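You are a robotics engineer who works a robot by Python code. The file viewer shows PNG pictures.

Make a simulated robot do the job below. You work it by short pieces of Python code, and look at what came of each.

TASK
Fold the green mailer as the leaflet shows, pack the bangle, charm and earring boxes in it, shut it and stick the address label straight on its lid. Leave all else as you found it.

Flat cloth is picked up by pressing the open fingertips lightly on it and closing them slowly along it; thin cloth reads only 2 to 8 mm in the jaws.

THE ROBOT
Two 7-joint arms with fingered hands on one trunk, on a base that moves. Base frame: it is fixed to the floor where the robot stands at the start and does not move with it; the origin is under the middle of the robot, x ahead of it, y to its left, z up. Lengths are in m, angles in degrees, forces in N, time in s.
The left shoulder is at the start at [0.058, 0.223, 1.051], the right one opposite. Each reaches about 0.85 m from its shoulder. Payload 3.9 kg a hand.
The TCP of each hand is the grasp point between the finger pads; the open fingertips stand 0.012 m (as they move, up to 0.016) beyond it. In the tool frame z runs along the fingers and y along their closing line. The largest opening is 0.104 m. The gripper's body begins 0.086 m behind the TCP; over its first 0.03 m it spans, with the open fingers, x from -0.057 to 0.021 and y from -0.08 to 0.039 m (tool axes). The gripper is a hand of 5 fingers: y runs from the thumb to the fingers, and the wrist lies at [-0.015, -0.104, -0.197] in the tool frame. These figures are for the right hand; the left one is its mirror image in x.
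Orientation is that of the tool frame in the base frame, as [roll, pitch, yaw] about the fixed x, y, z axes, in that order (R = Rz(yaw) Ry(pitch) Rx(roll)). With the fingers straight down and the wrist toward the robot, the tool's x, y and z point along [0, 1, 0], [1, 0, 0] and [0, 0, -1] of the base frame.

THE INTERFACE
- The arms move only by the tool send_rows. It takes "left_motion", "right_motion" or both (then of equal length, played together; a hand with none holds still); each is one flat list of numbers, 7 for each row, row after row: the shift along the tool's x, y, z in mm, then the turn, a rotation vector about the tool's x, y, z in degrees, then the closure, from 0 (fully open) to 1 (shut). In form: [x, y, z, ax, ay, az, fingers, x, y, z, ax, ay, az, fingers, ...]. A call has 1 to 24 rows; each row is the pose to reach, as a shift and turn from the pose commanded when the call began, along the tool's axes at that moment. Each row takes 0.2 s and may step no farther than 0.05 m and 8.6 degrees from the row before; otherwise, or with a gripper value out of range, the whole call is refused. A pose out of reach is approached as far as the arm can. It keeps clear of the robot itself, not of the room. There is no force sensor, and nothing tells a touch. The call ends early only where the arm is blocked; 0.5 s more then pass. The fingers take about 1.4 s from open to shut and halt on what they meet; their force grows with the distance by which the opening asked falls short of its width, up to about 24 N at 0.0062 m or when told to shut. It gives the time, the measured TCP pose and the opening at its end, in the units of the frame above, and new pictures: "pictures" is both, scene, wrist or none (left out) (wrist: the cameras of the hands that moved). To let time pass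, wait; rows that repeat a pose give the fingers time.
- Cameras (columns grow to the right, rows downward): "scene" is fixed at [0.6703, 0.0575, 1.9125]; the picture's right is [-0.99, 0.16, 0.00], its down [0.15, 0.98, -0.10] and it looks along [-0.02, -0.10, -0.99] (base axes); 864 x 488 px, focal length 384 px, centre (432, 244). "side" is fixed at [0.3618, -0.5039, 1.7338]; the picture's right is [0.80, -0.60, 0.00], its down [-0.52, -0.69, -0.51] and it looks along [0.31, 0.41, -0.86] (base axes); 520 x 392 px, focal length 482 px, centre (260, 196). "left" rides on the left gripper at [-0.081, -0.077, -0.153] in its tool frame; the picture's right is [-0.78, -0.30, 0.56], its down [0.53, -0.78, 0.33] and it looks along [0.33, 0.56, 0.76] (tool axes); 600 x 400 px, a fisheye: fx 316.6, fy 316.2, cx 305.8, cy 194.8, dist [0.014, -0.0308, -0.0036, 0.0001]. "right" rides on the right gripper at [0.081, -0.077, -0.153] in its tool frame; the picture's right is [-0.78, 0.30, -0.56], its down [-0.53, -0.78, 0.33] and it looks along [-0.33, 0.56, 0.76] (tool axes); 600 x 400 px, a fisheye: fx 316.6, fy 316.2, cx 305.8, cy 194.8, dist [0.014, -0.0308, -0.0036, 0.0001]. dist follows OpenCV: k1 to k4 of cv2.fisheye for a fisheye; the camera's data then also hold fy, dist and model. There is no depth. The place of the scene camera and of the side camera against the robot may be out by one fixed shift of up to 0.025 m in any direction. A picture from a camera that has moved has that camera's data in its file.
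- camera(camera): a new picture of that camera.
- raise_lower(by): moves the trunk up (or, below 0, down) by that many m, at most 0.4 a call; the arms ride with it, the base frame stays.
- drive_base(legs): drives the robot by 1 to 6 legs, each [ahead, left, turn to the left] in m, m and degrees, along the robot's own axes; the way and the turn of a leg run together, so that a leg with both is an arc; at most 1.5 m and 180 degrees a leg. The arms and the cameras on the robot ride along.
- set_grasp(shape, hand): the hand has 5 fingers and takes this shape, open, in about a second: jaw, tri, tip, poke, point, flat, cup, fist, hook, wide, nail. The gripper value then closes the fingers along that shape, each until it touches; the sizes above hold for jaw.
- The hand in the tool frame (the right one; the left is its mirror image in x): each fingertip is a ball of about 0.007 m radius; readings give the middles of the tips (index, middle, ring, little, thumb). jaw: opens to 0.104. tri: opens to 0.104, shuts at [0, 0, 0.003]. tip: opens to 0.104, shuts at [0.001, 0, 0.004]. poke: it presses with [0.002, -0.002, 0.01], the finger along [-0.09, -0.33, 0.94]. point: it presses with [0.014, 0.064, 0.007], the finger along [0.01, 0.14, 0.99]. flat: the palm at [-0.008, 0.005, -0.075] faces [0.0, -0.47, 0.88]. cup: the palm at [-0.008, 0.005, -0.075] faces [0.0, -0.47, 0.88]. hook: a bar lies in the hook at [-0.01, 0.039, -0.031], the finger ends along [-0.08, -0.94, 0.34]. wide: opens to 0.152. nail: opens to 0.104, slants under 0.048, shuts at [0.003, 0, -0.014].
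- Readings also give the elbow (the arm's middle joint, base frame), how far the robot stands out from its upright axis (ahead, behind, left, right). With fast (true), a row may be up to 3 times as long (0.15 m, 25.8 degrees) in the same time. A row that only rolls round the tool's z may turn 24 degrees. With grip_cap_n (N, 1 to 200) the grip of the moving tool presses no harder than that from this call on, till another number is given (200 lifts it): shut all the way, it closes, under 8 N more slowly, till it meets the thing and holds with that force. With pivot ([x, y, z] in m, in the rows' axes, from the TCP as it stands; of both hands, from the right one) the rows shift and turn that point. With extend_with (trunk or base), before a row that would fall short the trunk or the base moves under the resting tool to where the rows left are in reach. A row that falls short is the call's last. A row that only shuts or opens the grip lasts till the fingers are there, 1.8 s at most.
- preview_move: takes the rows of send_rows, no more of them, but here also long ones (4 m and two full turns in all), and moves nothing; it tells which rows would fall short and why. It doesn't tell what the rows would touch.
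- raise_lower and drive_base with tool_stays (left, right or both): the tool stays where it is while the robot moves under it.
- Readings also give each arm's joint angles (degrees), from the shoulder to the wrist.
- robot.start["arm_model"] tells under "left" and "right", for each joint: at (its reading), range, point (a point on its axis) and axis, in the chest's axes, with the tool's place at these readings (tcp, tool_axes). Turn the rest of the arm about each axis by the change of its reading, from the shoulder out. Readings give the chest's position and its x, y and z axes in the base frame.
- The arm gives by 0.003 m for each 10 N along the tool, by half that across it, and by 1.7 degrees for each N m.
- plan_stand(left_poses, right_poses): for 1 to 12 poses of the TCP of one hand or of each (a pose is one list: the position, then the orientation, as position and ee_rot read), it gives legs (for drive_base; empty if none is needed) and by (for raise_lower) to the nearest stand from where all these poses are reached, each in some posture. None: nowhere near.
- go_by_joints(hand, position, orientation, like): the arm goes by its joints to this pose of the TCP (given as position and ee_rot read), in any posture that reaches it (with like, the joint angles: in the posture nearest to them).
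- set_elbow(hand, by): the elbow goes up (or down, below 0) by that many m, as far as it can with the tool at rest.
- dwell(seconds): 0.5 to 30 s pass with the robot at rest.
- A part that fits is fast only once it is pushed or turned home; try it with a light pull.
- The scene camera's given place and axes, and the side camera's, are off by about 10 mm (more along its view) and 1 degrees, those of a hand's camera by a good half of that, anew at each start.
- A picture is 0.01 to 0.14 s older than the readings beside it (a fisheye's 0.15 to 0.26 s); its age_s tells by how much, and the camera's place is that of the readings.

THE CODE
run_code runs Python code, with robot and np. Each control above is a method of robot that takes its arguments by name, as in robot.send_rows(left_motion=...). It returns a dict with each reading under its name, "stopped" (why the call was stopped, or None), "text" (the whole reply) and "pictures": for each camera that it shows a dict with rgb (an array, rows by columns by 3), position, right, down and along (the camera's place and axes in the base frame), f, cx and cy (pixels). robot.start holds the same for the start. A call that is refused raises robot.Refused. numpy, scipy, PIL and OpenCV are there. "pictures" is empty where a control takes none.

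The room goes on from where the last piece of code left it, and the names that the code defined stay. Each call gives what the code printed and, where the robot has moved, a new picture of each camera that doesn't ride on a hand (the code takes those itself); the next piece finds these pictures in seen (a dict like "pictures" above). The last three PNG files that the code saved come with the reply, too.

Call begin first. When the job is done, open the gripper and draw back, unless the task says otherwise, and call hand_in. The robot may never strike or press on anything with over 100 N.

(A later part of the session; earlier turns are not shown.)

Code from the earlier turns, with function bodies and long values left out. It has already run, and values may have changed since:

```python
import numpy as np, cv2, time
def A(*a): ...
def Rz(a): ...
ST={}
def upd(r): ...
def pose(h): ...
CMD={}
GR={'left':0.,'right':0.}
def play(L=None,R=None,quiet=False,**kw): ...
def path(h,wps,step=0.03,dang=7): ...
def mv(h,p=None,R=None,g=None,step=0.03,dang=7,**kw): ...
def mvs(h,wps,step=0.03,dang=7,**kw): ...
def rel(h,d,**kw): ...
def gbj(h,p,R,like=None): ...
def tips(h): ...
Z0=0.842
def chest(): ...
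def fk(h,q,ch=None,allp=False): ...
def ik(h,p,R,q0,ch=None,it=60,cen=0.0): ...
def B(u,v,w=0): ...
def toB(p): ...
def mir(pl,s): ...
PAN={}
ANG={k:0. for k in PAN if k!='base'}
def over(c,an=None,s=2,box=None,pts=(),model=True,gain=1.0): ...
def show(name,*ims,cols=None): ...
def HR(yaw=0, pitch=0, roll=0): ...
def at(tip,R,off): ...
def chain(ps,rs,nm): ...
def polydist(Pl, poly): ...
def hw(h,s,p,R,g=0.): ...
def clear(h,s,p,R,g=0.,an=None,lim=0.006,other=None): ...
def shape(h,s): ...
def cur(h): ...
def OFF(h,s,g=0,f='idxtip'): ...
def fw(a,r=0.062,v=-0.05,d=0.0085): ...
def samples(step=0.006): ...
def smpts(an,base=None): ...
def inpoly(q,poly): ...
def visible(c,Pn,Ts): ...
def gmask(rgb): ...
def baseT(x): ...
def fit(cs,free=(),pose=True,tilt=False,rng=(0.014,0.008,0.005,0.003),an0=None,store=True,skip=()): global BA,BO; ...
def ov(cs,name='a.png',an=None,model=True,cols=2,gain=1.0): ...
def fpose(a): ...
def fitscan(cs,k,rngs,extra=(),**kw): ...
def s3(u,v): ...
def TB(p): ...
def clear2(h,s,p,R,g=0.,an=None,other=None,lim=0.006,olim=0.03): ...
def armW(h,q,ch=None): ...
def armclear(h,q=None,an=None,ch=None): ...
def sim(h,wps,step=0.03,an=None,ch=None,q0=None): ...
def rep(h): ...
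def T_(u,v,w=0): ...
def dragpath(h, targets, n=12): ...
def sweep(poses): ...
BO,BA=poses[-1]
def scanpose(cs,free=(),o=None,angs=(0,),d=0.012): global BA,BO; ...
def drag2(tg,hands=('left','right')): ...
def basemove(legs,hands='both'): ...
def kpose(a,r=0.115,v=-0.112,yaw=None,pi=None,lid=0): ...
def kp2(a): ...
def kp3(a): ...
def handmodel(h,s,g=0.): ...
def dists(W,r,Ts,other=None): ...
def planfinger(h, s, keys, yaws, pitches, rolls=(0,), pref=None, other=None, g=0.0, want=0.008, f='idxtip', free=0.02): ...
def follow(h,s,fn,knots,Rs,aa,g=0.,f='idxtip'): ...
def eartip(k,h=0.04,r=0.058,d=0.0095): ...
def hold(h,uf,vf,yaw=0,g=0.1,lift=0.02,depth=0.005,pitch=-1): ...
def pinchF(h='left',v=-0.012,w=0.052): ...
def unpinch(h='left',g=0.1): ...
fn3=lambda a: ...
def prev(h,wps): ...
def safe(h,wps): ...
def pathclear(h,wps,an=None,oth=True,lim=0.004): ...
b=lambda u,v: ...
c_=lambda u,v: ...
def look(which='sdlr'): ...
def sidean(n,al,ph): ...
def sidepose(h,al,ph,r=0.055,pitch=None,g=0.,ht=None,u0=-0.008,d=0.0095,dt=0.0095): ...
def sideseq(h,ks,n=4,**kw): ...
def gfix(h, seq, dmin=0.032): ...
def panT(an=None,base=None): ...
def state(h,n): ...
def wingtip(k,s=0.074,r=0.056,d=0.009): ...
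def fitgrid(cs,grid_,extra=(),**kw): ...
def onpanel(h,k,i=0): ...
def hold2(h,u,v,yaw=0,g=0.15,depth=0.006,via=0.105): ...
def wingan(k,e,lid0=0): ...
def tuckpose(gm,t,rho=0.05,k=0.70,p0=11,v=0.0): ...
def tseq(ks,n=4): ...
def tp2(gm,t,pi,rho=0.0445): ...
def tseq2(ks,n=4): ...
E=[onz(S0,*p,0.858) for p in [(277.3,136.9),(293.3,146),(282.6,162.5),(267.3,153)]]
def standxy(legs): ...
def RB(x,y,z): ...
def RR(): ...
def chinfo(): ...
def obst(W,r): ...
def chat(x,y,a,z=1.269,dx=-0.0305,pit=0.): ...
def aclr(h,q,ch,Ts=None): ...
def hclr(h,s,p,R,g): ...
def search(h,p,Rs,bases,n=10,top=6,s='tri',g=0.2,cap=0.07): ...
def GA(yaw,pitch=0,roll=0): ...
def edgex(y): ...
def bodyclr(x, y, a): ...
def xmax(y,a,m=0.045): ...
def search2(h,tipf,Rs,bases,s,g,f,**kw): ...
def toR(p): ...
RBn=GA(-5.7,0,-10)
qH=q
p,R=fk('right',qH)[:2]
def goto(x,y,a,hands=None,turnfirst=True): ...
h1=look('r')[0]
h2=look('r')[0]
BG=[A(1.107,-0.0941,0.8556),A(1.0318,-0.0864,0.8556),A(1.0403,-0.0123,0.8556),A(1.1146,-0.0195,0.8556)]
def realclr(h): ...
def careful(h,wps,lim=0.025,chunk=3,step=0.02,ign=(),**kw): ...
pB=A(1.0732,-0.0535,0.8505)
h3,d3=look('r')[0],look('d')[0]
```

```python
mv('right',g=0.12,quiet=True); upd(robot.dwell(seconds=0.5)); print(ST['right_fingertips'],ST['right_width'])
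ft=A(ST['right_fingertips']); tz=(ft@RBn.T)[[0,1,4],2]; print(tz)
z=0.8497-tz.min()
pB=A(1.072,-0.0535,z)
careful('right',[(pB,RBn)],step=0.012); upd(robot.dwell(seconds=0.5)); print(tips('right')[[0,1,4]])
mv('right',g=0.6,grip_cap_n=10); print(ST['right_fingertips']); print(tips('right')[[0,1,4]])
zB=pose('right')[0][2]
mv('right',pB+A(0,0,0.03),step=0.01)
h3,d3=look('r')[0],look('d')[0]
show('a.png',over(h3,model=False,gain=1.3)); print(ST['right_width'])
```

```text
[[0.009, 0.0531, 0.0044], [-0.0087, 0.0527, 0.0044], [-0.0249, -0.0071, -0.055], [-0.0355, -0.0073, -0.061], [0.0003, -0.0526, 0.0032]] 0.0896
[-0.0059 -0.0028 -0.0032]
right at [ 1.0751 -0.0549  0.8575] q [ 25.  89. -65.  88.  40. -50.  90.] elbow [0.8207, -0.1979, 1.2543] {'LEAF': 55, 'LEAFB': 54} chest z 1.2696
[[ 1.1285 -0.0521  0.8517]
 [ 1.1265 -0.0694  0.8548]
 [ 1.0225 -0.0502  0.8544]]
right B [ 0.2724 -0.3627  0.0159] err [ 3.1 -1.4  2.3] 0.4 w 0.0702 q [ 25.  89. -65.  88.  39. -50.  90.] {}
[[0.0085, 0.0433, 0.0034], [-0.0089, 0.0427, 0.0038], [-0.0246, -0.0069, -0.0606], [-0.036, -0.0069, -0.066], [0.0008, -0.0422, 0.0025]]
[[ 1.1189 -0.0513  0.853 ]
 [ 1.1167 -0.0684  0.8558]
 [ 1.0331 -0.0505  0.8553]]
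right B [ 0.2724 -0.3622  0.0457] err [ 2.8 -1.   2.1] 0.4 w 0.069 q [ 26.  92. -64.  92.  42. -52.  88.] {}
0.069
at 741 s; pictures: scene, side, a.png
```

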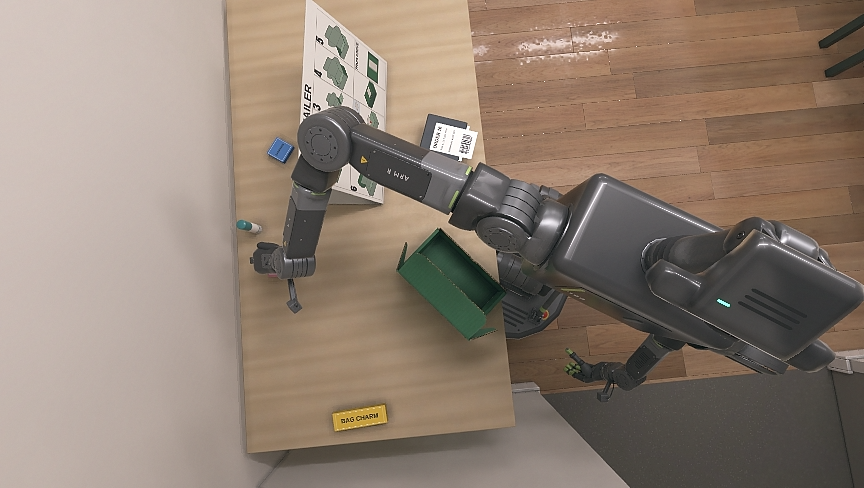

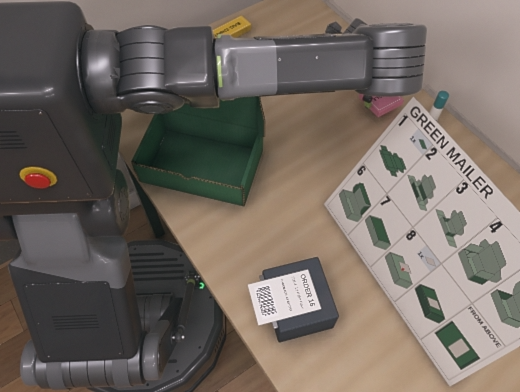

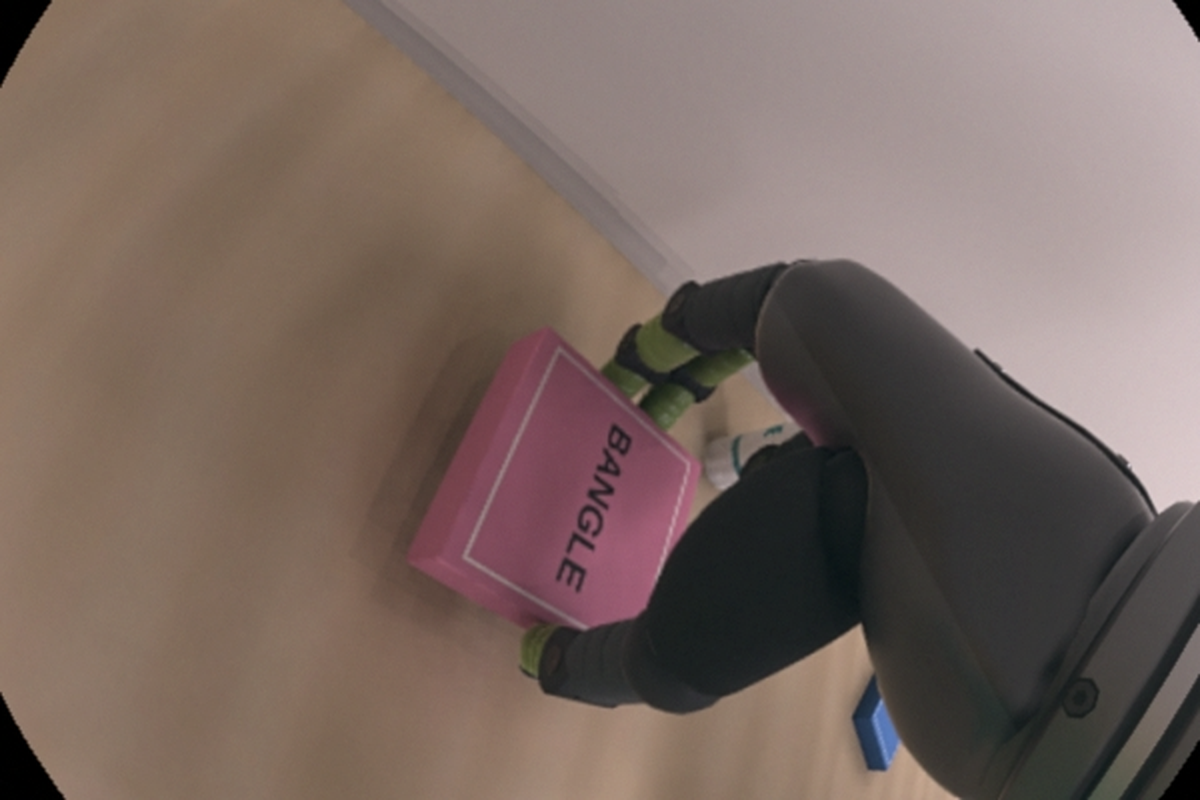

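```python
mv('right',pB,step=0.01,quiet=True); mv('right',g=0.15,quiet=True); upd(robot.dwell(seconds=0.5))
pB=pB+A(-0.002,0,-0.004); mv('right',pB,quiet=True); upd(robot.dwell(seconds=0.5)); print(tips('right')[[0,1,4]])
mv('right',g=0.6,grip_cap_n=12); print(tips('right')[[0,1,4]])
pg,Rg=pose('right'); print(pg)
mv('right',pB+A(0,0,0.03),step=0.01)
h3=look('r')[0]
def boxpts(c,R,L,W,H): return [c+R@A(a*L/2,b*W/2,z) for z in(0,H) for a,b in((1,1),(1,-1),(-1,-1),(-1,1))]
dz=pose('right')[0]-pg
show('a.png',over(h3,model=False,gain=1.3,pts=boxpts(A(pg[0],pg[1],0.84)+dz,Rz(-5.7),0.072,0.072,0.018))); print(ST['right_width'])
```

```text
[[ 1.1239 -0.0521  0.8475]
 [ 1.1216 -0.0695  0.8505]
 [ 1.0183 -0.0502  0.8496]]
right B [ 0.2699 -0.3604  0.0113] err [ 1.6 -1.1  1.7] 0.4 w 0.0673 q [ 24.  88. -65.  88.  38. -50.  92.] {}
[[ 1.1146 -0.0508  0.8476]
 [ 1.1133 -0.0678  0.8513]
 [ 1.0291 -0.0511  0.8508]]
[ 1.0716 -0.0546  0.8533]
right B [ 0.2704 -0.3597  0.0418] err [ 1.6 -0.2  2.2] 0.4 w 0.0673 q [ 25.  92. -63.  92.  42. -52.  89.] {}
0.0673
at 752 s; pictures: scene, side, a.png
```

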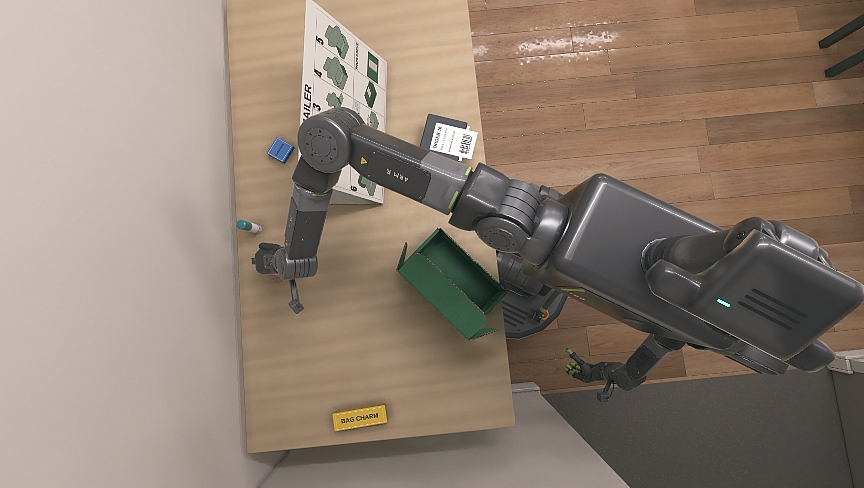

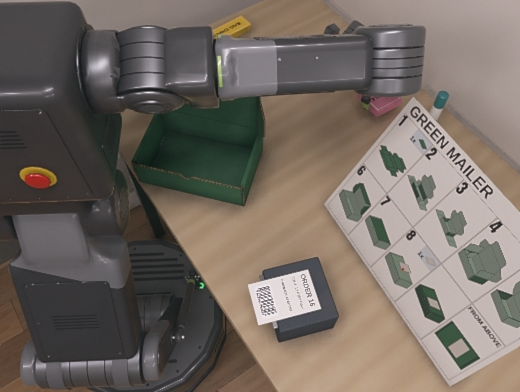

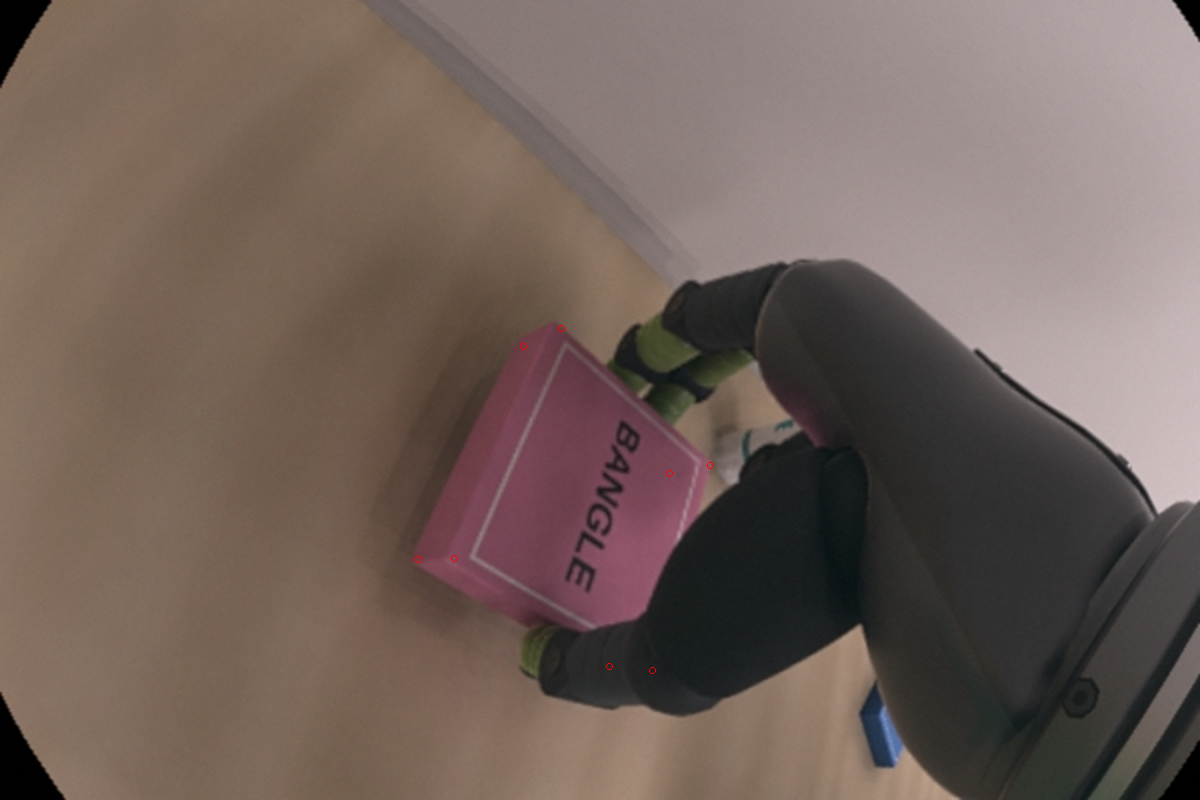

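```python
careful('right',[(A(pB[0],pB[1],1.17),RBn)],chunk=8)
goto(0.13,0.09,55); rep('right')
goto(0.12,-0.09,48,hands='right'); rep('right'); print(realclr('right'))
cs=look('sd'); fit(cs,['lid','T','WL','WR'])
Rp=HR(0,0,-10)
w=[(B(-0.14,-0.05,0.33),Rp),(B(-0.12,-0.05,0.16),Rp),(B(-0.01,-0.055,0.115),Rp),(B(0.0,-0.058,0.05),Rp),(B(0.0,-0.058,0.0135),Rp)]
GR0=GR['right']; GR['right']=0.3; print(pathclear('right',w,lim=0.012)); GR['right']=GR0; sim('right',w)
```

```text
right at [ 1.0718 -0.0538  1.1726] q [ 36. 112. -36.  99.  71. -77.  58.] elbow [0.7646, -0.244, 1.3685] {} chest z 1.2689
base None [0.1219, 0.0903, 55.3]
right B [ 0.0905 -0.2217  0.3292] err [0. 0. 0.] 0.0 w 0.0672 q [ 36. 112. -36.  99.  71. -77.  58.] {}
base None [0.1187, -0.0863, 48.2]
right B [ 0.09   -0.2232  0.3304] err [ 0.5 -1.5  1.2] 0.2 w 0.0673 q [  67.   49.  -30.   81.   22. -113.   42.] {}
{}
fit [0.6375 0.0661] 37.5  {'lid': (1.8, 121), 'T': (62.1, 138), 'WL': (63.5, 44), 'WR': (75.3, 32)} inl 752 / 851
{'PR:lit': 8, 'IR:lit': 7, 'base:idxtip': 2, 'base:idx': 8, 'base:mid': 11, 'base:midtip': 5, 'base:th': 12, 'base:thtip': 4, 'KER:lit': 12, 'TABLE:idx': 9, 'TABLE:idxtip': 3, 'TABLE:mid': 12, 'TABLE:midtip': 6, 'TABLE:thtip': 6}
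sim right err 0.0085 margin 0 {} q [ 35.  58. -60. 106.  21. -67.  62.] elbow [ 0.5666 -0.3233  1.1194]
at 769 s; pictures: scene, side
```

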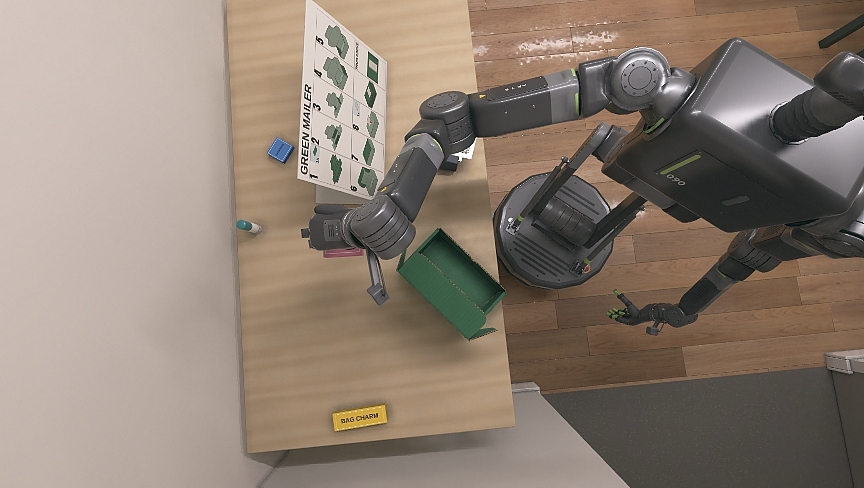

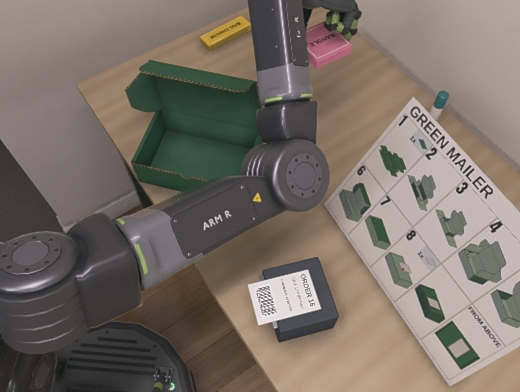

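```python
w=[(B(0.02,-0.22,0.27),HR(-25,0,-10)),(B(-0.05,-0.18,0.16),HR(-5,0,-10)),(B(-0.045,-0.06,0.125),Rp),(B(-0.005,-0.057,0.11),Rp)]
def pc(h,w,g,lim=0.012):
    g0=GR[h]; GR[h]=g; o=pathclear(h,w,lim=lim); GR[h]=g0; print(o)
pc('right',w,0.33,0.02); sim('right',w); safe('right',w)
mvs('right',w,step=0.025)
h3=look('r')[0]; show('a.png',over(h3,gain=1.5))
```

```text
{'WR:idx': -1, 'WR:idxtip': 5, 'WR:mid': -3, 'WR:midtip': 4}
sim right err 0.0001 margin 4 {} q [ 23.  52. -29. 116.  25. -86.  43.] elbow [ 0.5425 -0.3241  1.0817]
right B [-0.005  -0.0571  0.1077] err [ 0.1 -0.1 -2.3] 0.2 w 0.0669 q [ 22.  50. -27. 117.  24. -86.  42.] {}
at 777 s; pictures: scene, side, a.png
```

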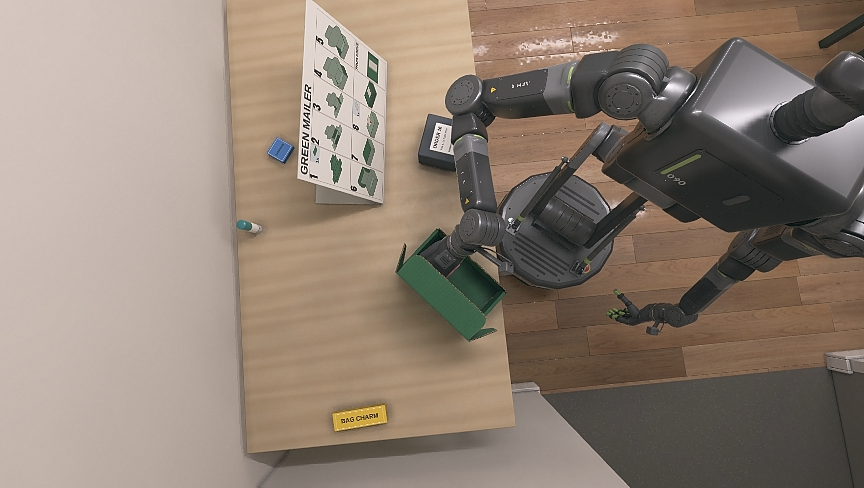

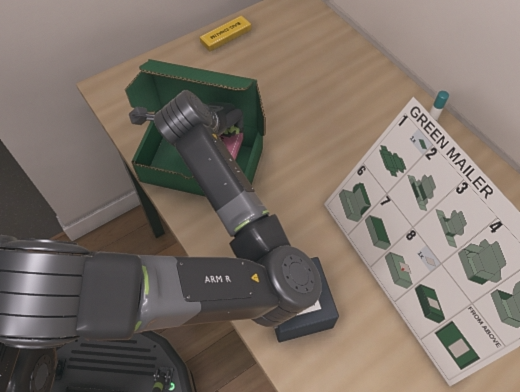

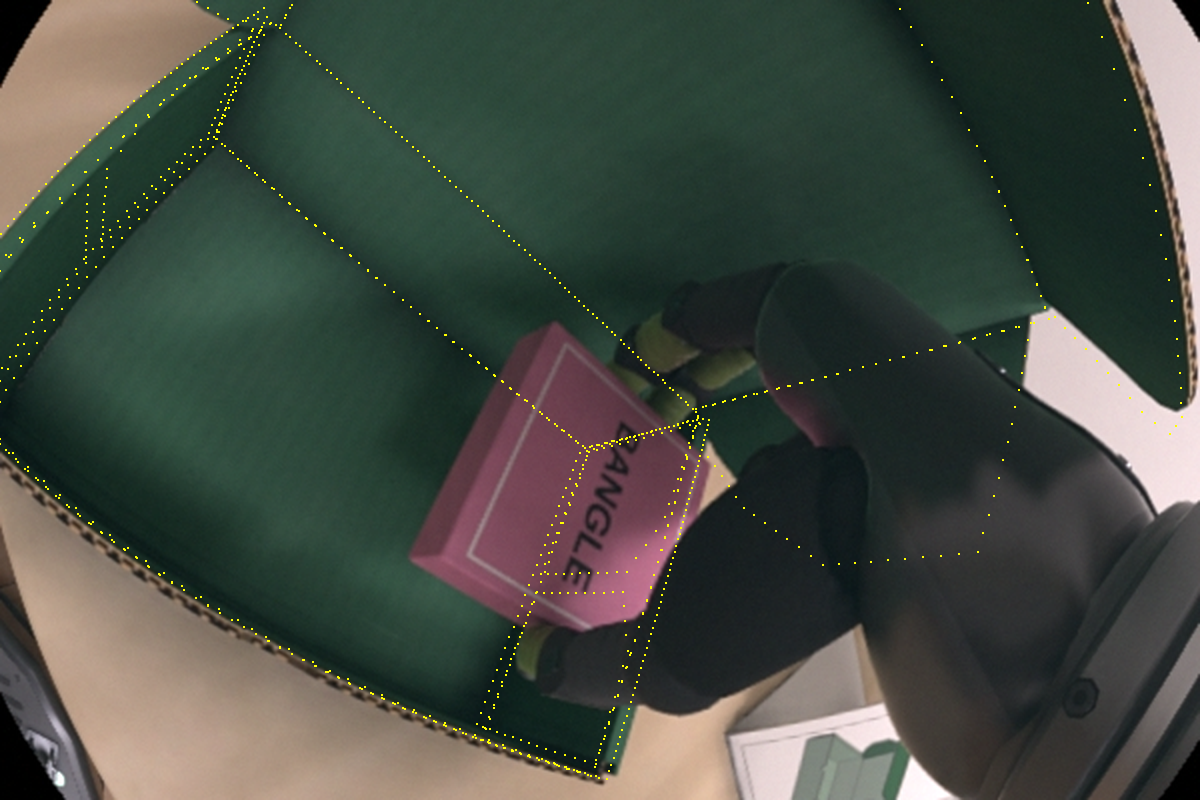

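```python
ANG['WR']=64.
def servo(h,p,R=None,n=2,tol=0.0008):
    # correct the small standing error of the arm
    for i in range(n):
        e=A(p)-pose(h)[0]
        if np.linalg.norm(e)<tol: break
        mv(h,CMD[h][0]+np.clip(e,-0.004,0.004),R,quiet=True)
w=[(B(0.003,-0.057,0.06),Rp),(B(0.003,-0.057,0.021),Rp)]
pc('right',w,0.22,0.008)
mvs('right',w,step=0.015); servo('right',B(0.003,-0.057,0.018)); rep('right')
rel('right',(0,0,-0.004))
mv('right',g=0.22); upd(robot.dwell(seconds=0.5)); print(ST['right_width'],[toB(t).round(4) for t in tips('right')])
mv('right',B(0.002,-0.055,0.06),step=0.012)
h3=look('r')[0]; show('a.png',over(h3,gain=1.5,pts=boxpts(B(0.003,-0.057,0),Rz(BA),0.073,0.073,0.015)))
```

```text
{'IR:lit': 8}
right B [ 0.0013 -0.0584  0.0218] err [-0.5 -2.2  0.8] 0.2 w 0.0684 q [ 16.  47. -31. 107.  16. -74.  44.] {}
right B [ 0.005  -0.0567  0.0181] err [ 0.2 -0.6  1.3] 0.3 w 0.0684 q [ 17.  47. -32. 106.  16. -73.  44.] {}
right B [ 0.0038 -0.0562  0.0146] err [-1.1 -1.   1.8] 0.4 w 0.0681 q [ 17.  46. -32. 106.  15. -73.  44.] {}
right B [ 0.0032 -0.0558  0.0138] err [-1.8 -1.   1. ] 0.4 w 0.0799 q [ 17.  46. -32. 105.  15. -73.  44.] {}
0.0799 [array([ 0.0506, -0.0485,  0.0091]), array([ 0.0502, -0.065 ,  0.0115]), array([-0.0043, -0.0719,  0.0715]), array([-0.0054, -0.0805,  0.0812]), array([-0.0442, -0.0549,  0.01  ])]
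right B [ 0.0007 -0.0556  0.0602] err [-0.7 -1.3  0.2] 0.2 w 0.0799 q [ 19.  48. -29. 111.  19. -80.  43.] {}
at 786 s; pictures: scene, side, a.png
```

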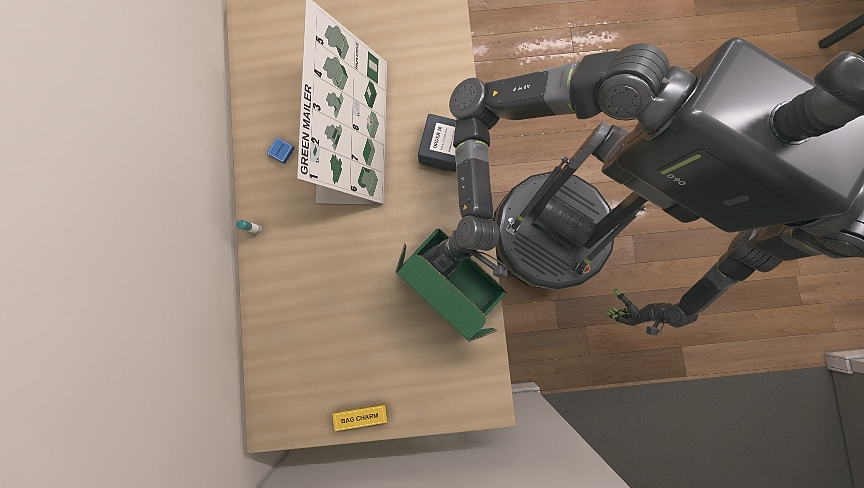

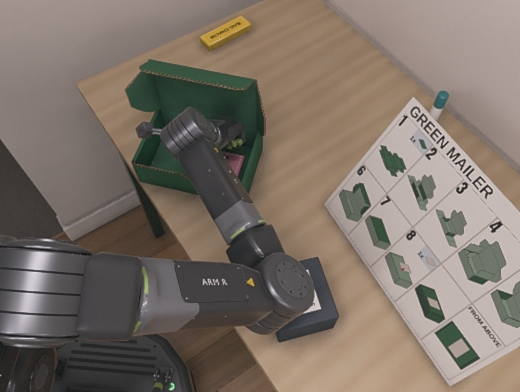

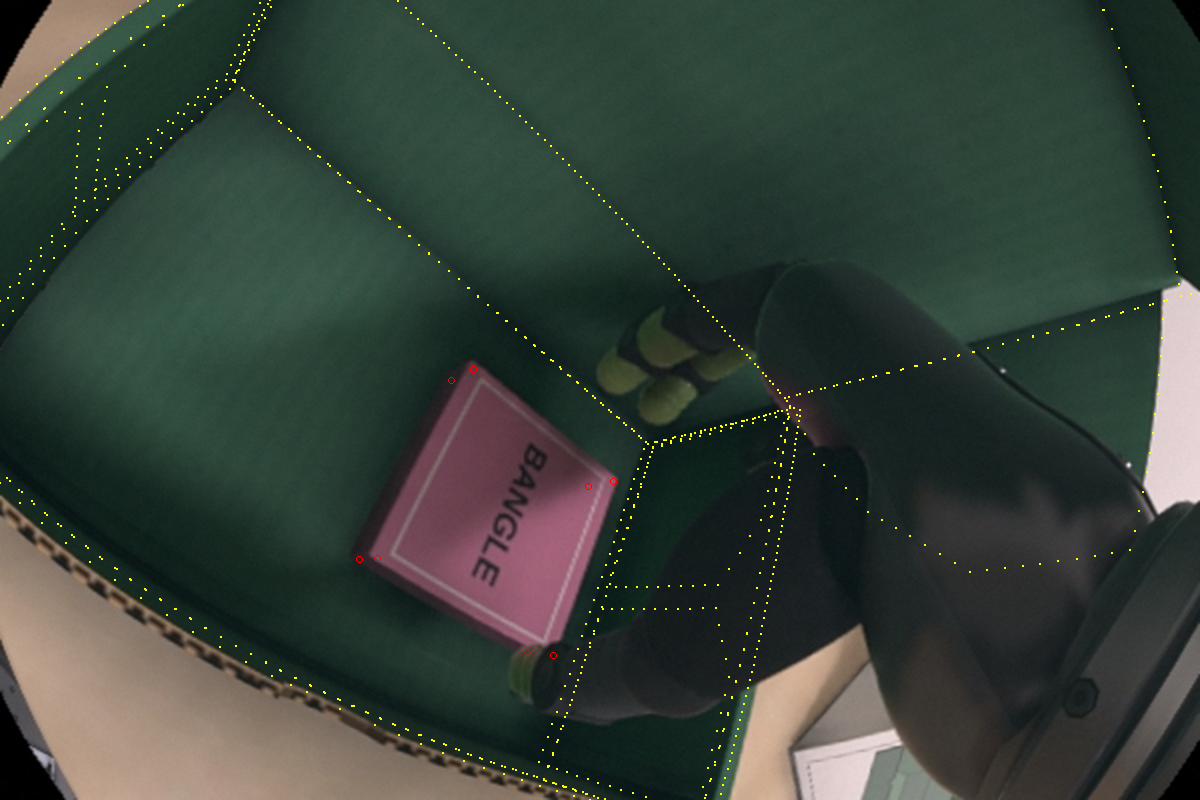

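```python
for pit in(-8,-14,-20):
    R=HR(0,pit,-5); o=OFF('right','tri',1.0,'idxtip')
    for u in(-0.043,-0.007):
        p=at(B(u,-0.048,0.0095),R,o)
        print(pit,u,{k:v for k,v in clear2('right','tri',p,R,1.0,lim=0.012).items() if not k.startswith(('TABLE','base'))})
```

```text
-8 -0.043 {'F:lit': 12, 'F:th': -5, 'FER:lit': 12, 'PR:lit': 9, 'IR:lit': 7}
-8 -0.007 {'KER:lit': 12, 'PR:lit': 9, 'IR:lit': 7}
-14 -0.043 {'F:th': 1, 'FER:lit': 11, 'PR:lit': 8, 'IR:lit': 6}
-14 -0.007 {'KER:lit': 11, 'PR:lit': 8, 'IR:lit': 6}
-20 -0.043 {'F:th': 8, 'FER:lit': 11, 'PR:lit': 8, 'IR:lit': 6}
-20 -0.007 {'T:wrist': 5, 'T:wristtip': 3, 'KER:lit': 11, 'PR:lit': 8, 'IR:lit': 6}
at 786 s; pictures: none, as the robot has not moved
```

```python
mv('right',B(-0.02,-0.048,0.06),HR(0,-15,-5),quiet=True); mv('right',g=1.0,grip_cap_n=5,quiet=True); upd(robot.dwell(seconds=0.5))
ft=A(ST['right_fingertips']); print(ft)
o=(ft[0]+ft[1])/2
R0=HR(0,-20,-3); R1=HR(0,-12,-3)
t0=B(-0.044,-0.055,0.0095)
mv('right',at(t0+A(0,0,0.025),R0,o),R0,quiet=True); servo('right',at(t0+A(0,0,0.025),R0,o)); dz=CMD['right'][0]-at(t0+A(0,0,0.025),R0,o)
mv('right',at(t0,R0,o)+dz,step=0.012); print([toB(t).round(4) for t in tips('right')[[0,1,4]]])
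mv('right',at(B(-0.008,-0.056,0.0095),R1,o)+dz,R1,step=0.008); print([toB(t).round(4) for t in tips('right')[[0,1,4]]])
mvs('right',[(at(B(-0.016,-0.055,0.012),R1,o)+dz,R1),(B(-0.025,-0.04,0.07),HR(0,-5,-5))],step=0.015)
h3=look('r')[0]; show('a.png',over(h3,gain=1.5,pts=boxpts(B(0.036,-0.056,0),Rz(BA),0.073,0.073,0.015)))
```

```text
[[ 0.0092  0.0013  0.0043]
 [-0.0089  0.0019  0.003 ]
 [-0.026  -0.0073 -0.0613]
 [-0.0357 -0.0069 -0.0669]
 [ 0.     -0.0064  0.0024]]
right B [-0.0412 -0.0528  0.0235] err [-0.7  1.3  8.6] 0.8 w 0.0001 q [ 20.  47. -27. 103.  37. -86.  38.] {'T': 37}
[array([-0.0418, -0.0456,  0.0203]), array([-0.0441, -0.0629,  0.0231]), array([-0.0504, -0.0524,  0.0231])]
right B [-0.0059 -0.0546  0.0215] err [-0.4  0.6  6.6] 0.4 w 0.0001 q [ 20.  46. -27. 101.  32. -79.  37.] {'T': 32}
[array([-0.0079, -0.0475,  0.0185]), array([-0.0088, -0.0636,  0.0225]), array([-0.0158, -0.0545,  0.0201])]
right B [-0.0274 -0.0422  0.0688] err [-0.5 -3.2 -1.2] 0.2 w 0.0001 q [ 18.  49. -27. 115.  27. -84.  44.] {}
at 801 s; pictures: scene, side, a.png
```

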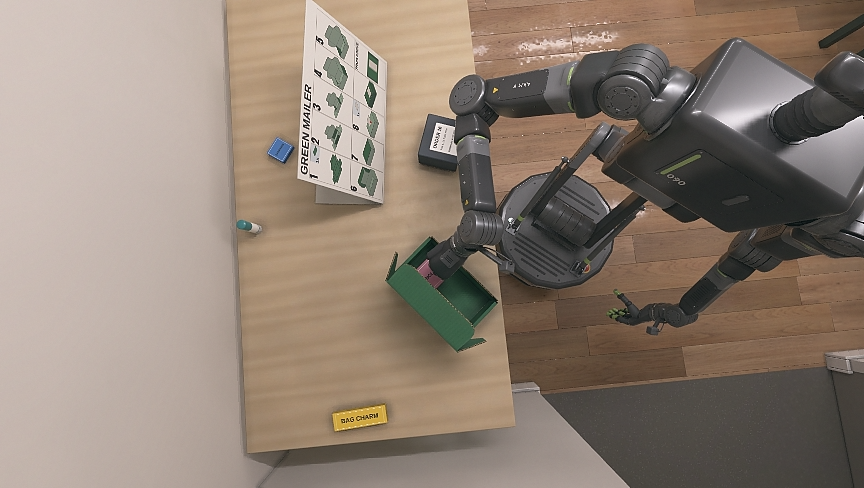

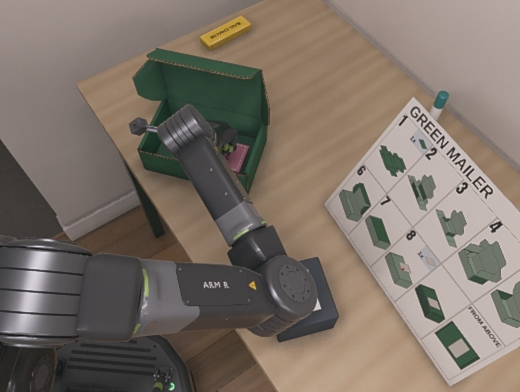

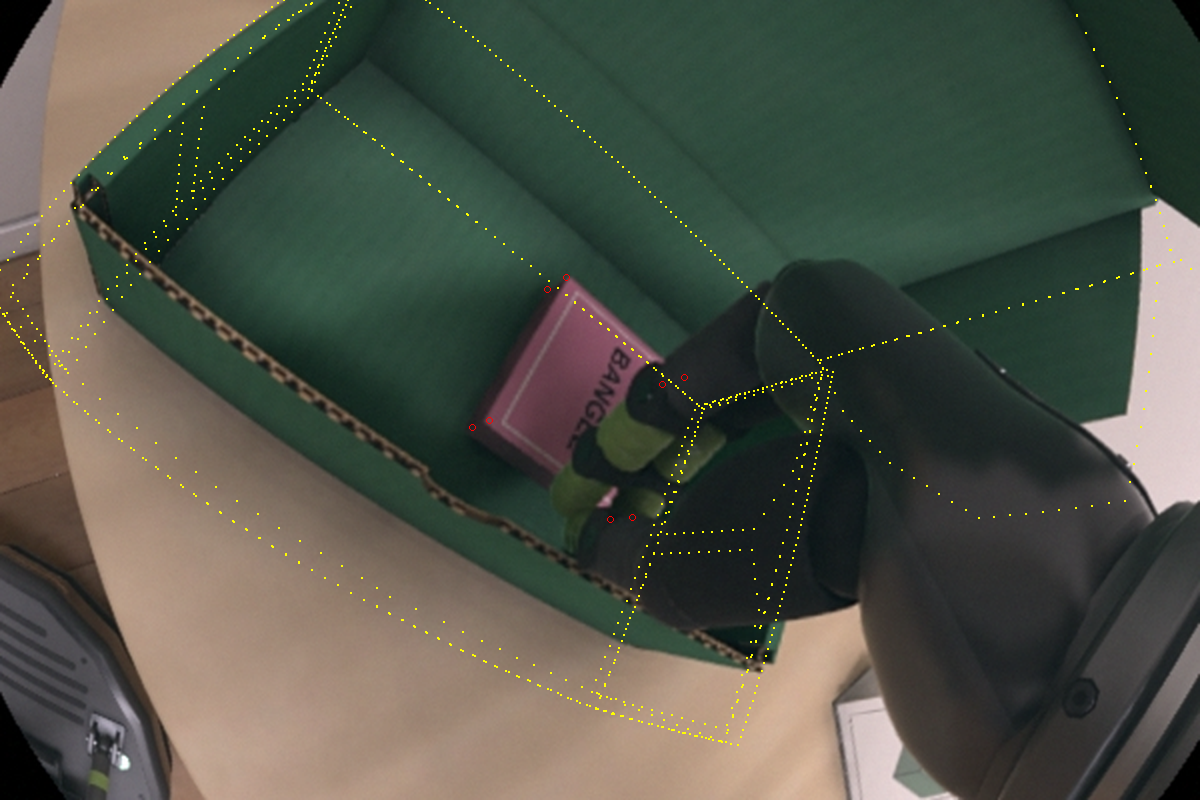

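```python
mvs('right',[(B(-0.005,-0.035,0.08),HR(0,-5,-5)),(B(-0.005,-0.03,0.12),HR(0,0,0))],step=0.015)
BO=B(0.036,0,0)
cs=look('sdr'); fit(cs,['lid','T','WL'])
h3=cs[2]; show('a.png',over(h3,gain=1.5,pts=boxpts(B(0.002,-0.056,0),Rz(BA),0.073,0.073,0.015)))
```

```text
right B [-0.0073 -0.0304  0.1173] err [-1.6 -1.7 -2.7] 0.2 w 0.0001 q [ 20.  50. -22. 118.  30. -83.  45.] {}
fit [0.6638 0.0843] 36.93  {'lid': (1.3, 95), 'T': (60.9, 183), 'WL': (62.2, 59)} inl 1120 / 1300
at 805 s; pictures: scene, side, a.png
```

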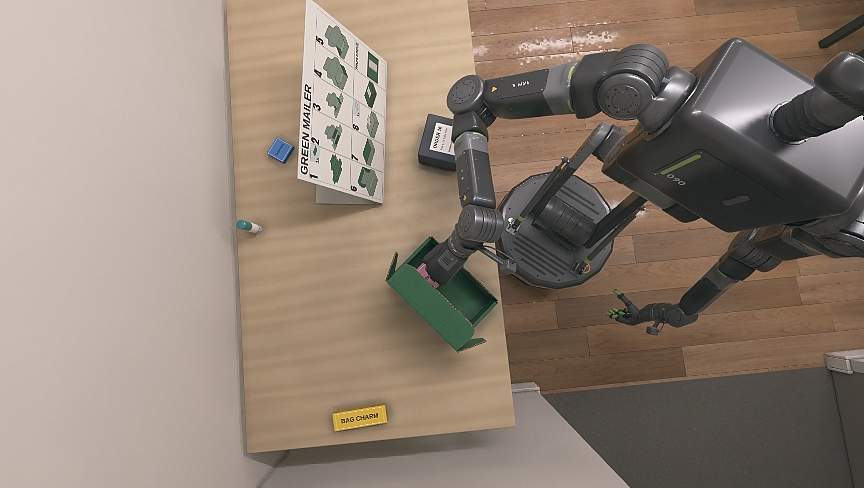

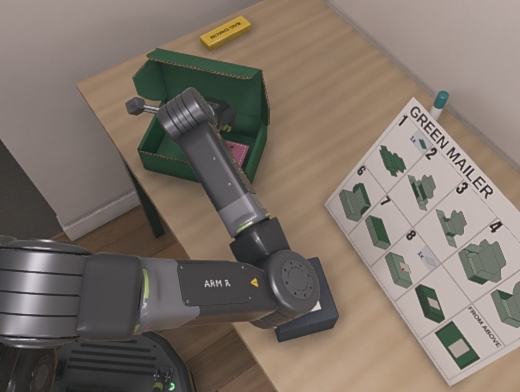

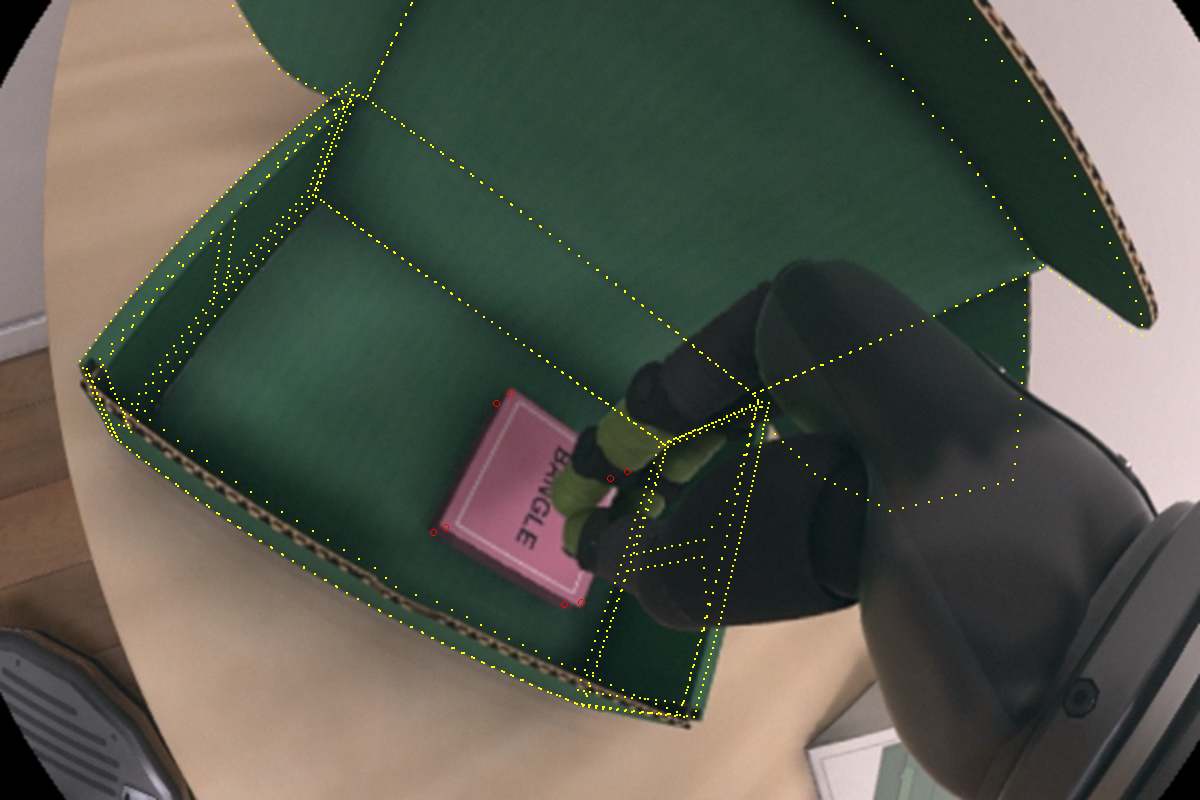

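```python
def boxd(W,r,c,L,Wd,H,yaw=0):
    q=(W-c)@Rz(BA+yaw); return np.linalg.norm(np.maximum(0,np.c_[np.abs(q[:,0])-L/2,np.abs(q[:,1])-Wd/2,q[:,2]-H]),axis=1)-r
Ts=panT(); keys=[k for k in Ts if k!='base']
def wallsd(W,r): return np.min([polydist((W-Ts[k][:3,3])@Ts[k][:3,:3],PAN[k][3]) for k in keys],0)-r
out=[]
for g in(0.2,0.35,0.5):
  for yaw in(30,40,50,60,70):
    for pit in(-5,0,5,10):
      for ro in(-15,-5,5):
        R=HR(yaw,pit,ro); o=OFF('right','tri',g,'thtip'); m=9
        for u,ub in((-0.046,0.004),(-0.007,0.037)):
            p=at(B(u,-0.053,0.0095),R,o); W,r,nm=hw('right','tri',p,R,g); nt=np.array([not n.startswith('th') for n in nm])
            m=min(m,wallsd(W,r).min(),boxd(W,r,B(ub,-0.055,0),0.073,0.073,0.015)[nt].min(),(W[nt,2]-r[nt]-Z0).min()+0.004)
        out.append((round(m*1000,1),g,yaw,pit,ro))
out.sort(reverse=True); print(out[:10])
```

```text
[(np.float64(11.2), 0.35, 60, 5, -5), (np.float64(11.2), 0.35, 50, 5, -5), (np.float64(11.1), 0.2, 60, 10, -5), (np.float64(10.0), 0.2, 60, 5, -5), (np.float64(8.0), 0.5, 60, 5, -5), (np.float64(8.0), 0.35, 60, 10, -5), (np.float64(8.0), 0.35, 50, 10, -5), (np.float64(7.2), 0.2, 50, 10, -5), (np.float64(6.2), 0.2, 50, 5, -5), (np.float64(6.0), 0.35, 40, 10, -5)]
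at 805 s; pictures: none, as the robot has not moved
```

```python
def chk(h,w,g=None,lim=0.004,ign=('TABLE','base'),an=None):
    g0=GR[h]
    if g is not None: GR[h]=g
    o=pathclear(h,w,an=an,lim=lim); GR[h]=g0
    o={k:v for k,v in o.items() if not k.startswith(tuple(ign))}
    if any(v<lim*1000 for v in o.values()): print(o); raise RuntimeError('too close')
    safe(h,w)
R=HR(55,5,-5)
w=[(B(-0.025,-0.02,0.125),HR(10,0,0)),(B(-0.03,-0.02,0.115),R)]
chk('right',w,0.35); mv('right',g=0.35,quiet=True,grip_cap_n=12); mvs('right',w); upd(robot.dwell(seconds=0.5))
o=A(ST['right_fingertips'])[4]; print(o)
t0=B(-0.047,-0.053,0.0095)
w=[(at(t0+A(0,0,0.02),R,o),R)]; chk('right',w); mvs('right',w,step=0.02); servo('right',w[0][0]); dz=CMD['right'][0]-w[0][0]
mv('right',at(t0,R,o)+dz,step=0.007); tt=[toB(t).round(4) for t in tips('right')[[0,1,4]]]; print(tt)
if tt[2][2]<0.0125:
    mv('right',at(B(-0.0075,-0.055,0.0095),R,o)+dz,step=0.006); print([toB(t).round(4) for t in tips('right')[[0,1,4]]])
    mvs('right',[(at(B(-0.025,-0.05,0.012),R,o)+dz,R),(at(B(-0.035,-0.045,0.08),R,o),R)],step=0.015)
cs=look('sdr'); fit(cs,[])
h3=cs[2]; show('a.png',over(h3,gain=1.5,pts=boxpts(B(0.036,-0.056,0),Rz(BA),0.073,0.073,0.015)))
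```

```text
right B [-0.0297 -0.02    0.1154] err [0.2 0.2 0.4] 0.4 w 0.0675 q [ 22.  60. -24. 105.  73. -57. -23.] {}
[ 0.0003 -0.0413  0.0037]
right B [-0.0248 -0.0204  0.0354] err [-0.1 -1.4 -1.4] 0.4 w 0.0675 q [ 18.  54. -27.  97.  71. -49. -30.] {}
right B [-0.0234 -0.0204  0.016 ] err [ 0.1 -0.7 -1.9] 0.1 w 0.0675 q [ 17.  52. -28.  94.  71. -47. -33.] {}
[array([-0.0074,  0.0181,  0.0153]), array([0.0076, 0.0082, 0.0159]), array([-0.0466, -0.0541,  0.0086])]
right B [ 0.0138 -0.0217  0.0172] err [-2.2 -1.4 -0.7] 0.1 w 0.0676 q [ 24.  48. -29.  85.  73. -50. -38.] {'WR': 26}
[array([0.0299, 0.0169, 0.0165]), array([0.0448, 0.007 , 0.0171]), array([-0.0111, -0.0552,  0.0105])]
right B [-0.0126 -0.0119  0.087 ] err [-0.3 -0.9 -0.3] 0.4 w 0.0676 q [ 24.  55. -27. 100.  71. -56. -26.] {}
fit [0.6642 0.0848] 36.67  {} inl 984 / 1139
at 819 s; pictures: scene, side, a.png
```

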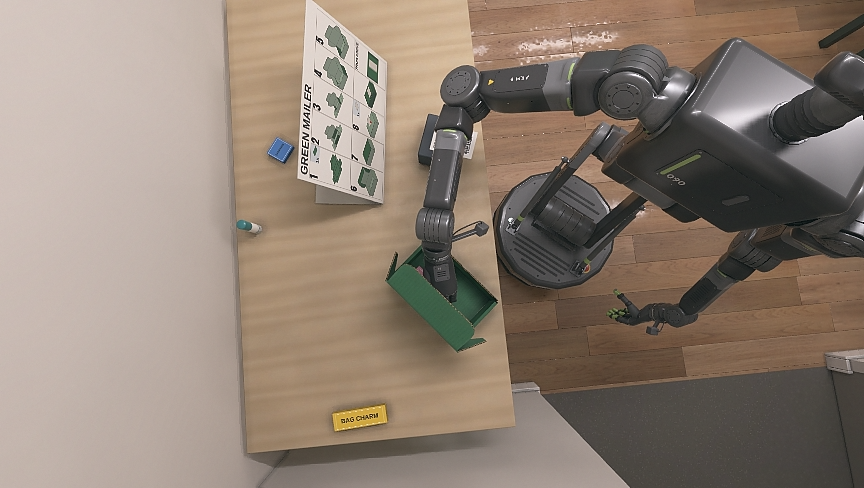

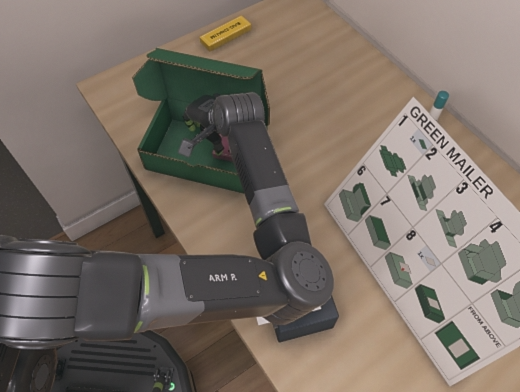

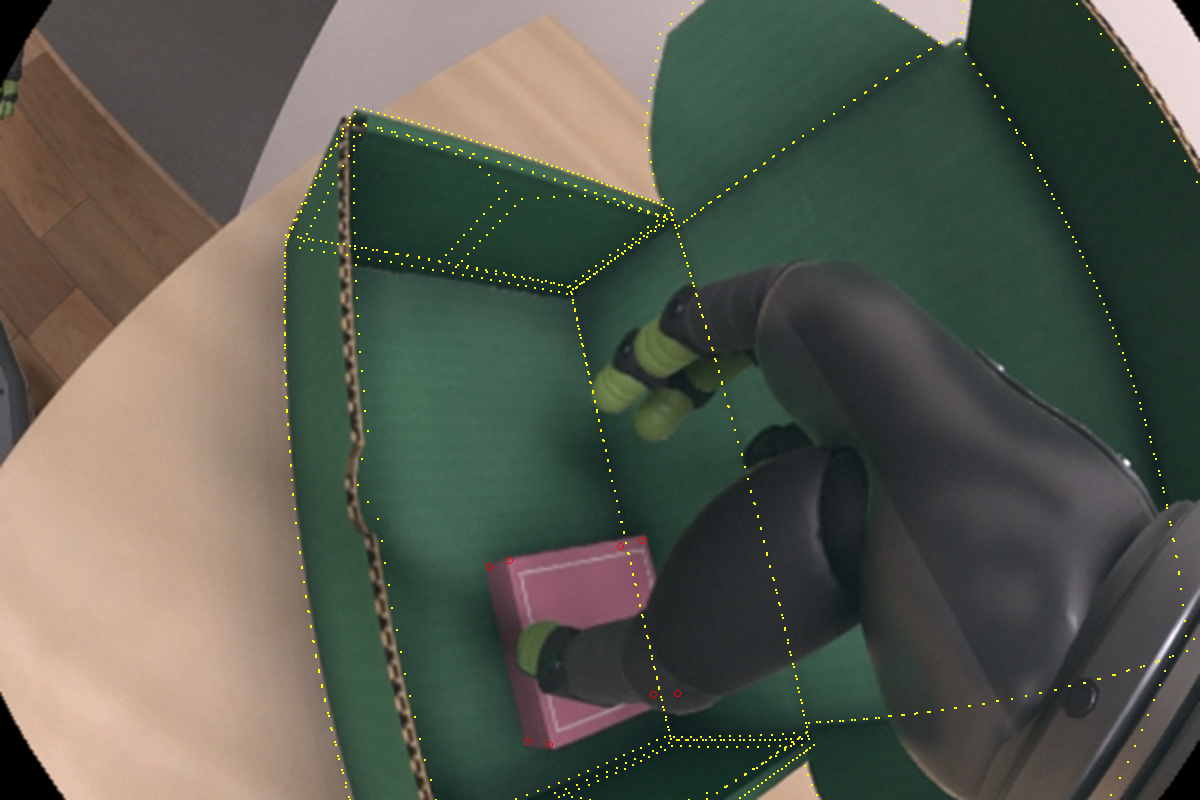

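```python
for pit in(0,-4,-8):
    R=HR(0,pit,0)
    print(pit,{k:v for k,v in clear2('right','tri',B(-0.028,-0.002,0.014),R,0.48,lim=0.012).items() if not k.startswith(('TABLE','base'))})
pC=A(0.90,0.382,0.854); RC=GA(91,-3,0)
for st in[(0.36,0.09,55),(0.35,0.08,65),(0.36,0.05,65)]:
    ch=chat(*st); q=A(70,60,-105,78,95,-22,-15); print(st,bodyclr(*st))
    for z in(0.854,0.95,1.05,1.18):
        q,e=ik('right',A(pC[0],pC[1],z),RC,q,ch); print(z,q.round(0),round(e,4),{k:round(v*1000) for k,v in aclr('right',q,ch).items() if v<0.12})
```

```text
0 {'F:th': 1, 'F:thtip': 8}
-4 {'F:th': 5, 'F:thtip': 8}
-8 {'F:th': 6, 'F:thtip': 8}
(0.36, 0.09, 55) 0.0739094042843379
0.854 [  73.   47. -103.   72.   96.  -29.  -16.] 0.0002 {'BOX': 56}
0.95 [  85.   52. -104.   82.   95.  -38.   -9.] 0.0 {'BOX': 90}
1.05 [  95.   55. -101.   86.   98.  -50.   -7.] 0.0 {'BOX': 113}
1.18 [107.  53. -96.  82. 104. -65.  -7.] 0.0 {}
(0.35, 0.08, 65) 0.07079707487440304
0.854 [  73.   60. -105.   78.   95.  -26.  -11.] 0.0 {'BOX': 68}
0.95 [  85.   66. -104.   88.   92.  -37.   -6.] 0.0 {'BOX': 92}
1.05 [  95.   69. -100.   92.   95.  -51.   -5.] 0.0 {'BOX': 108}
1.18 [108.  67. -95.  88.  99. -69.  -5.] 0.0 {}
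(0.36, 0.05, 65) 0.059266392579356314
0.854 [  74.   55. -105.   75.   94.  -26.   -9.] 0.0001 {'BOX': 67}
0.95 [  85.   61. -105.   85.   92.  -37.   -4.] 0.0 {'BOX': 94}
1.05 [  96.   64. -101.   88.   94.  -50.   -3.] 0.0 {'BOX': 112}
1.18 [109.  62. -96.  85. 100. -67.  -3.] 0.0 {}
at 819 s; pictures: none, as the robot has not moved
```

```python
w=[(B(-0.05,-0.02,0.12),HR(45,5,-5)),(B(-0.11,-0.03,0.17),HR(40,0,0)),(B(-0.11,-0.03,0.33),HR(40,0,0)),(A(0.72,0.06,1.19),GA(77,-3,0))]
sim('right',w); chk('right',w,lim=0.01); mvs('right',w)
q,e=ik('right',*CMD['right'],A(108,64,-95,86,100,-68,-5)); el=fk('right',q,None,True)[2][3]; print(q,el,ST['right_elbow'])
r=upd(robot.set_elbow(hand='right',by=float(el[2]-ST['right_elbow'][2]))); print(r['stopped'],ST['right_joint angles'],ST['right_elbow'])
goto(0.2,0.07,62); goto(0.35,0.08,62); print('body',bodyclr(*ST['robot x, y, heading']))
careful('right',[(A(pC[0],pC[1],1.19),RC)],chunk=8)
CG=[A(0.9973,0.3599,0.859),A(0.8576,0.3572,0.859),A(0.8583,0.405,0.859),A(0.9986,0.4078,0.859)]
h2=look('r')[0]; show('a.png',over(h2,pts=CG,gain=1.3))
```

```text
sim right err 0.0001 margin 17 {} q [ 67.  51. -29.  87.  74. -97.  -7.] elbow [ 0.6099 -0.2461  1.2013]
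right B [ 0.0271 -0.0518  0.3486] err [-3.1 -0.6  0.6] 0.3 w 0.0676 q [ 67.  52. -29.  89.  74. -97.  -6.] {}
[109.229   64.0579 -94.2794  87.4017 100.964  -69.5558  -5.2744] [ 0.6036 -0.3077  1.3195] [0.6112, -0.2454, 1.2031]
None [107.4, 64.7, -91.6, 88.9, 99.7, -70.3, -4.4] [0.6052, -0.3097, 1.3176]
base None [0.2014, 0.0714, 61.7]
base None [0.3478, 0.0783, 61.4]
body 0.07717052805857963
right at [0.8982 0.3816 1.1902] q [106.  61. -91.  85. 100. -70.  -5.] elbow [0.8748, -0.0026, 1.3195] {} chest z 1.2699
at 835 s; pictures: scene, side, a.png
```

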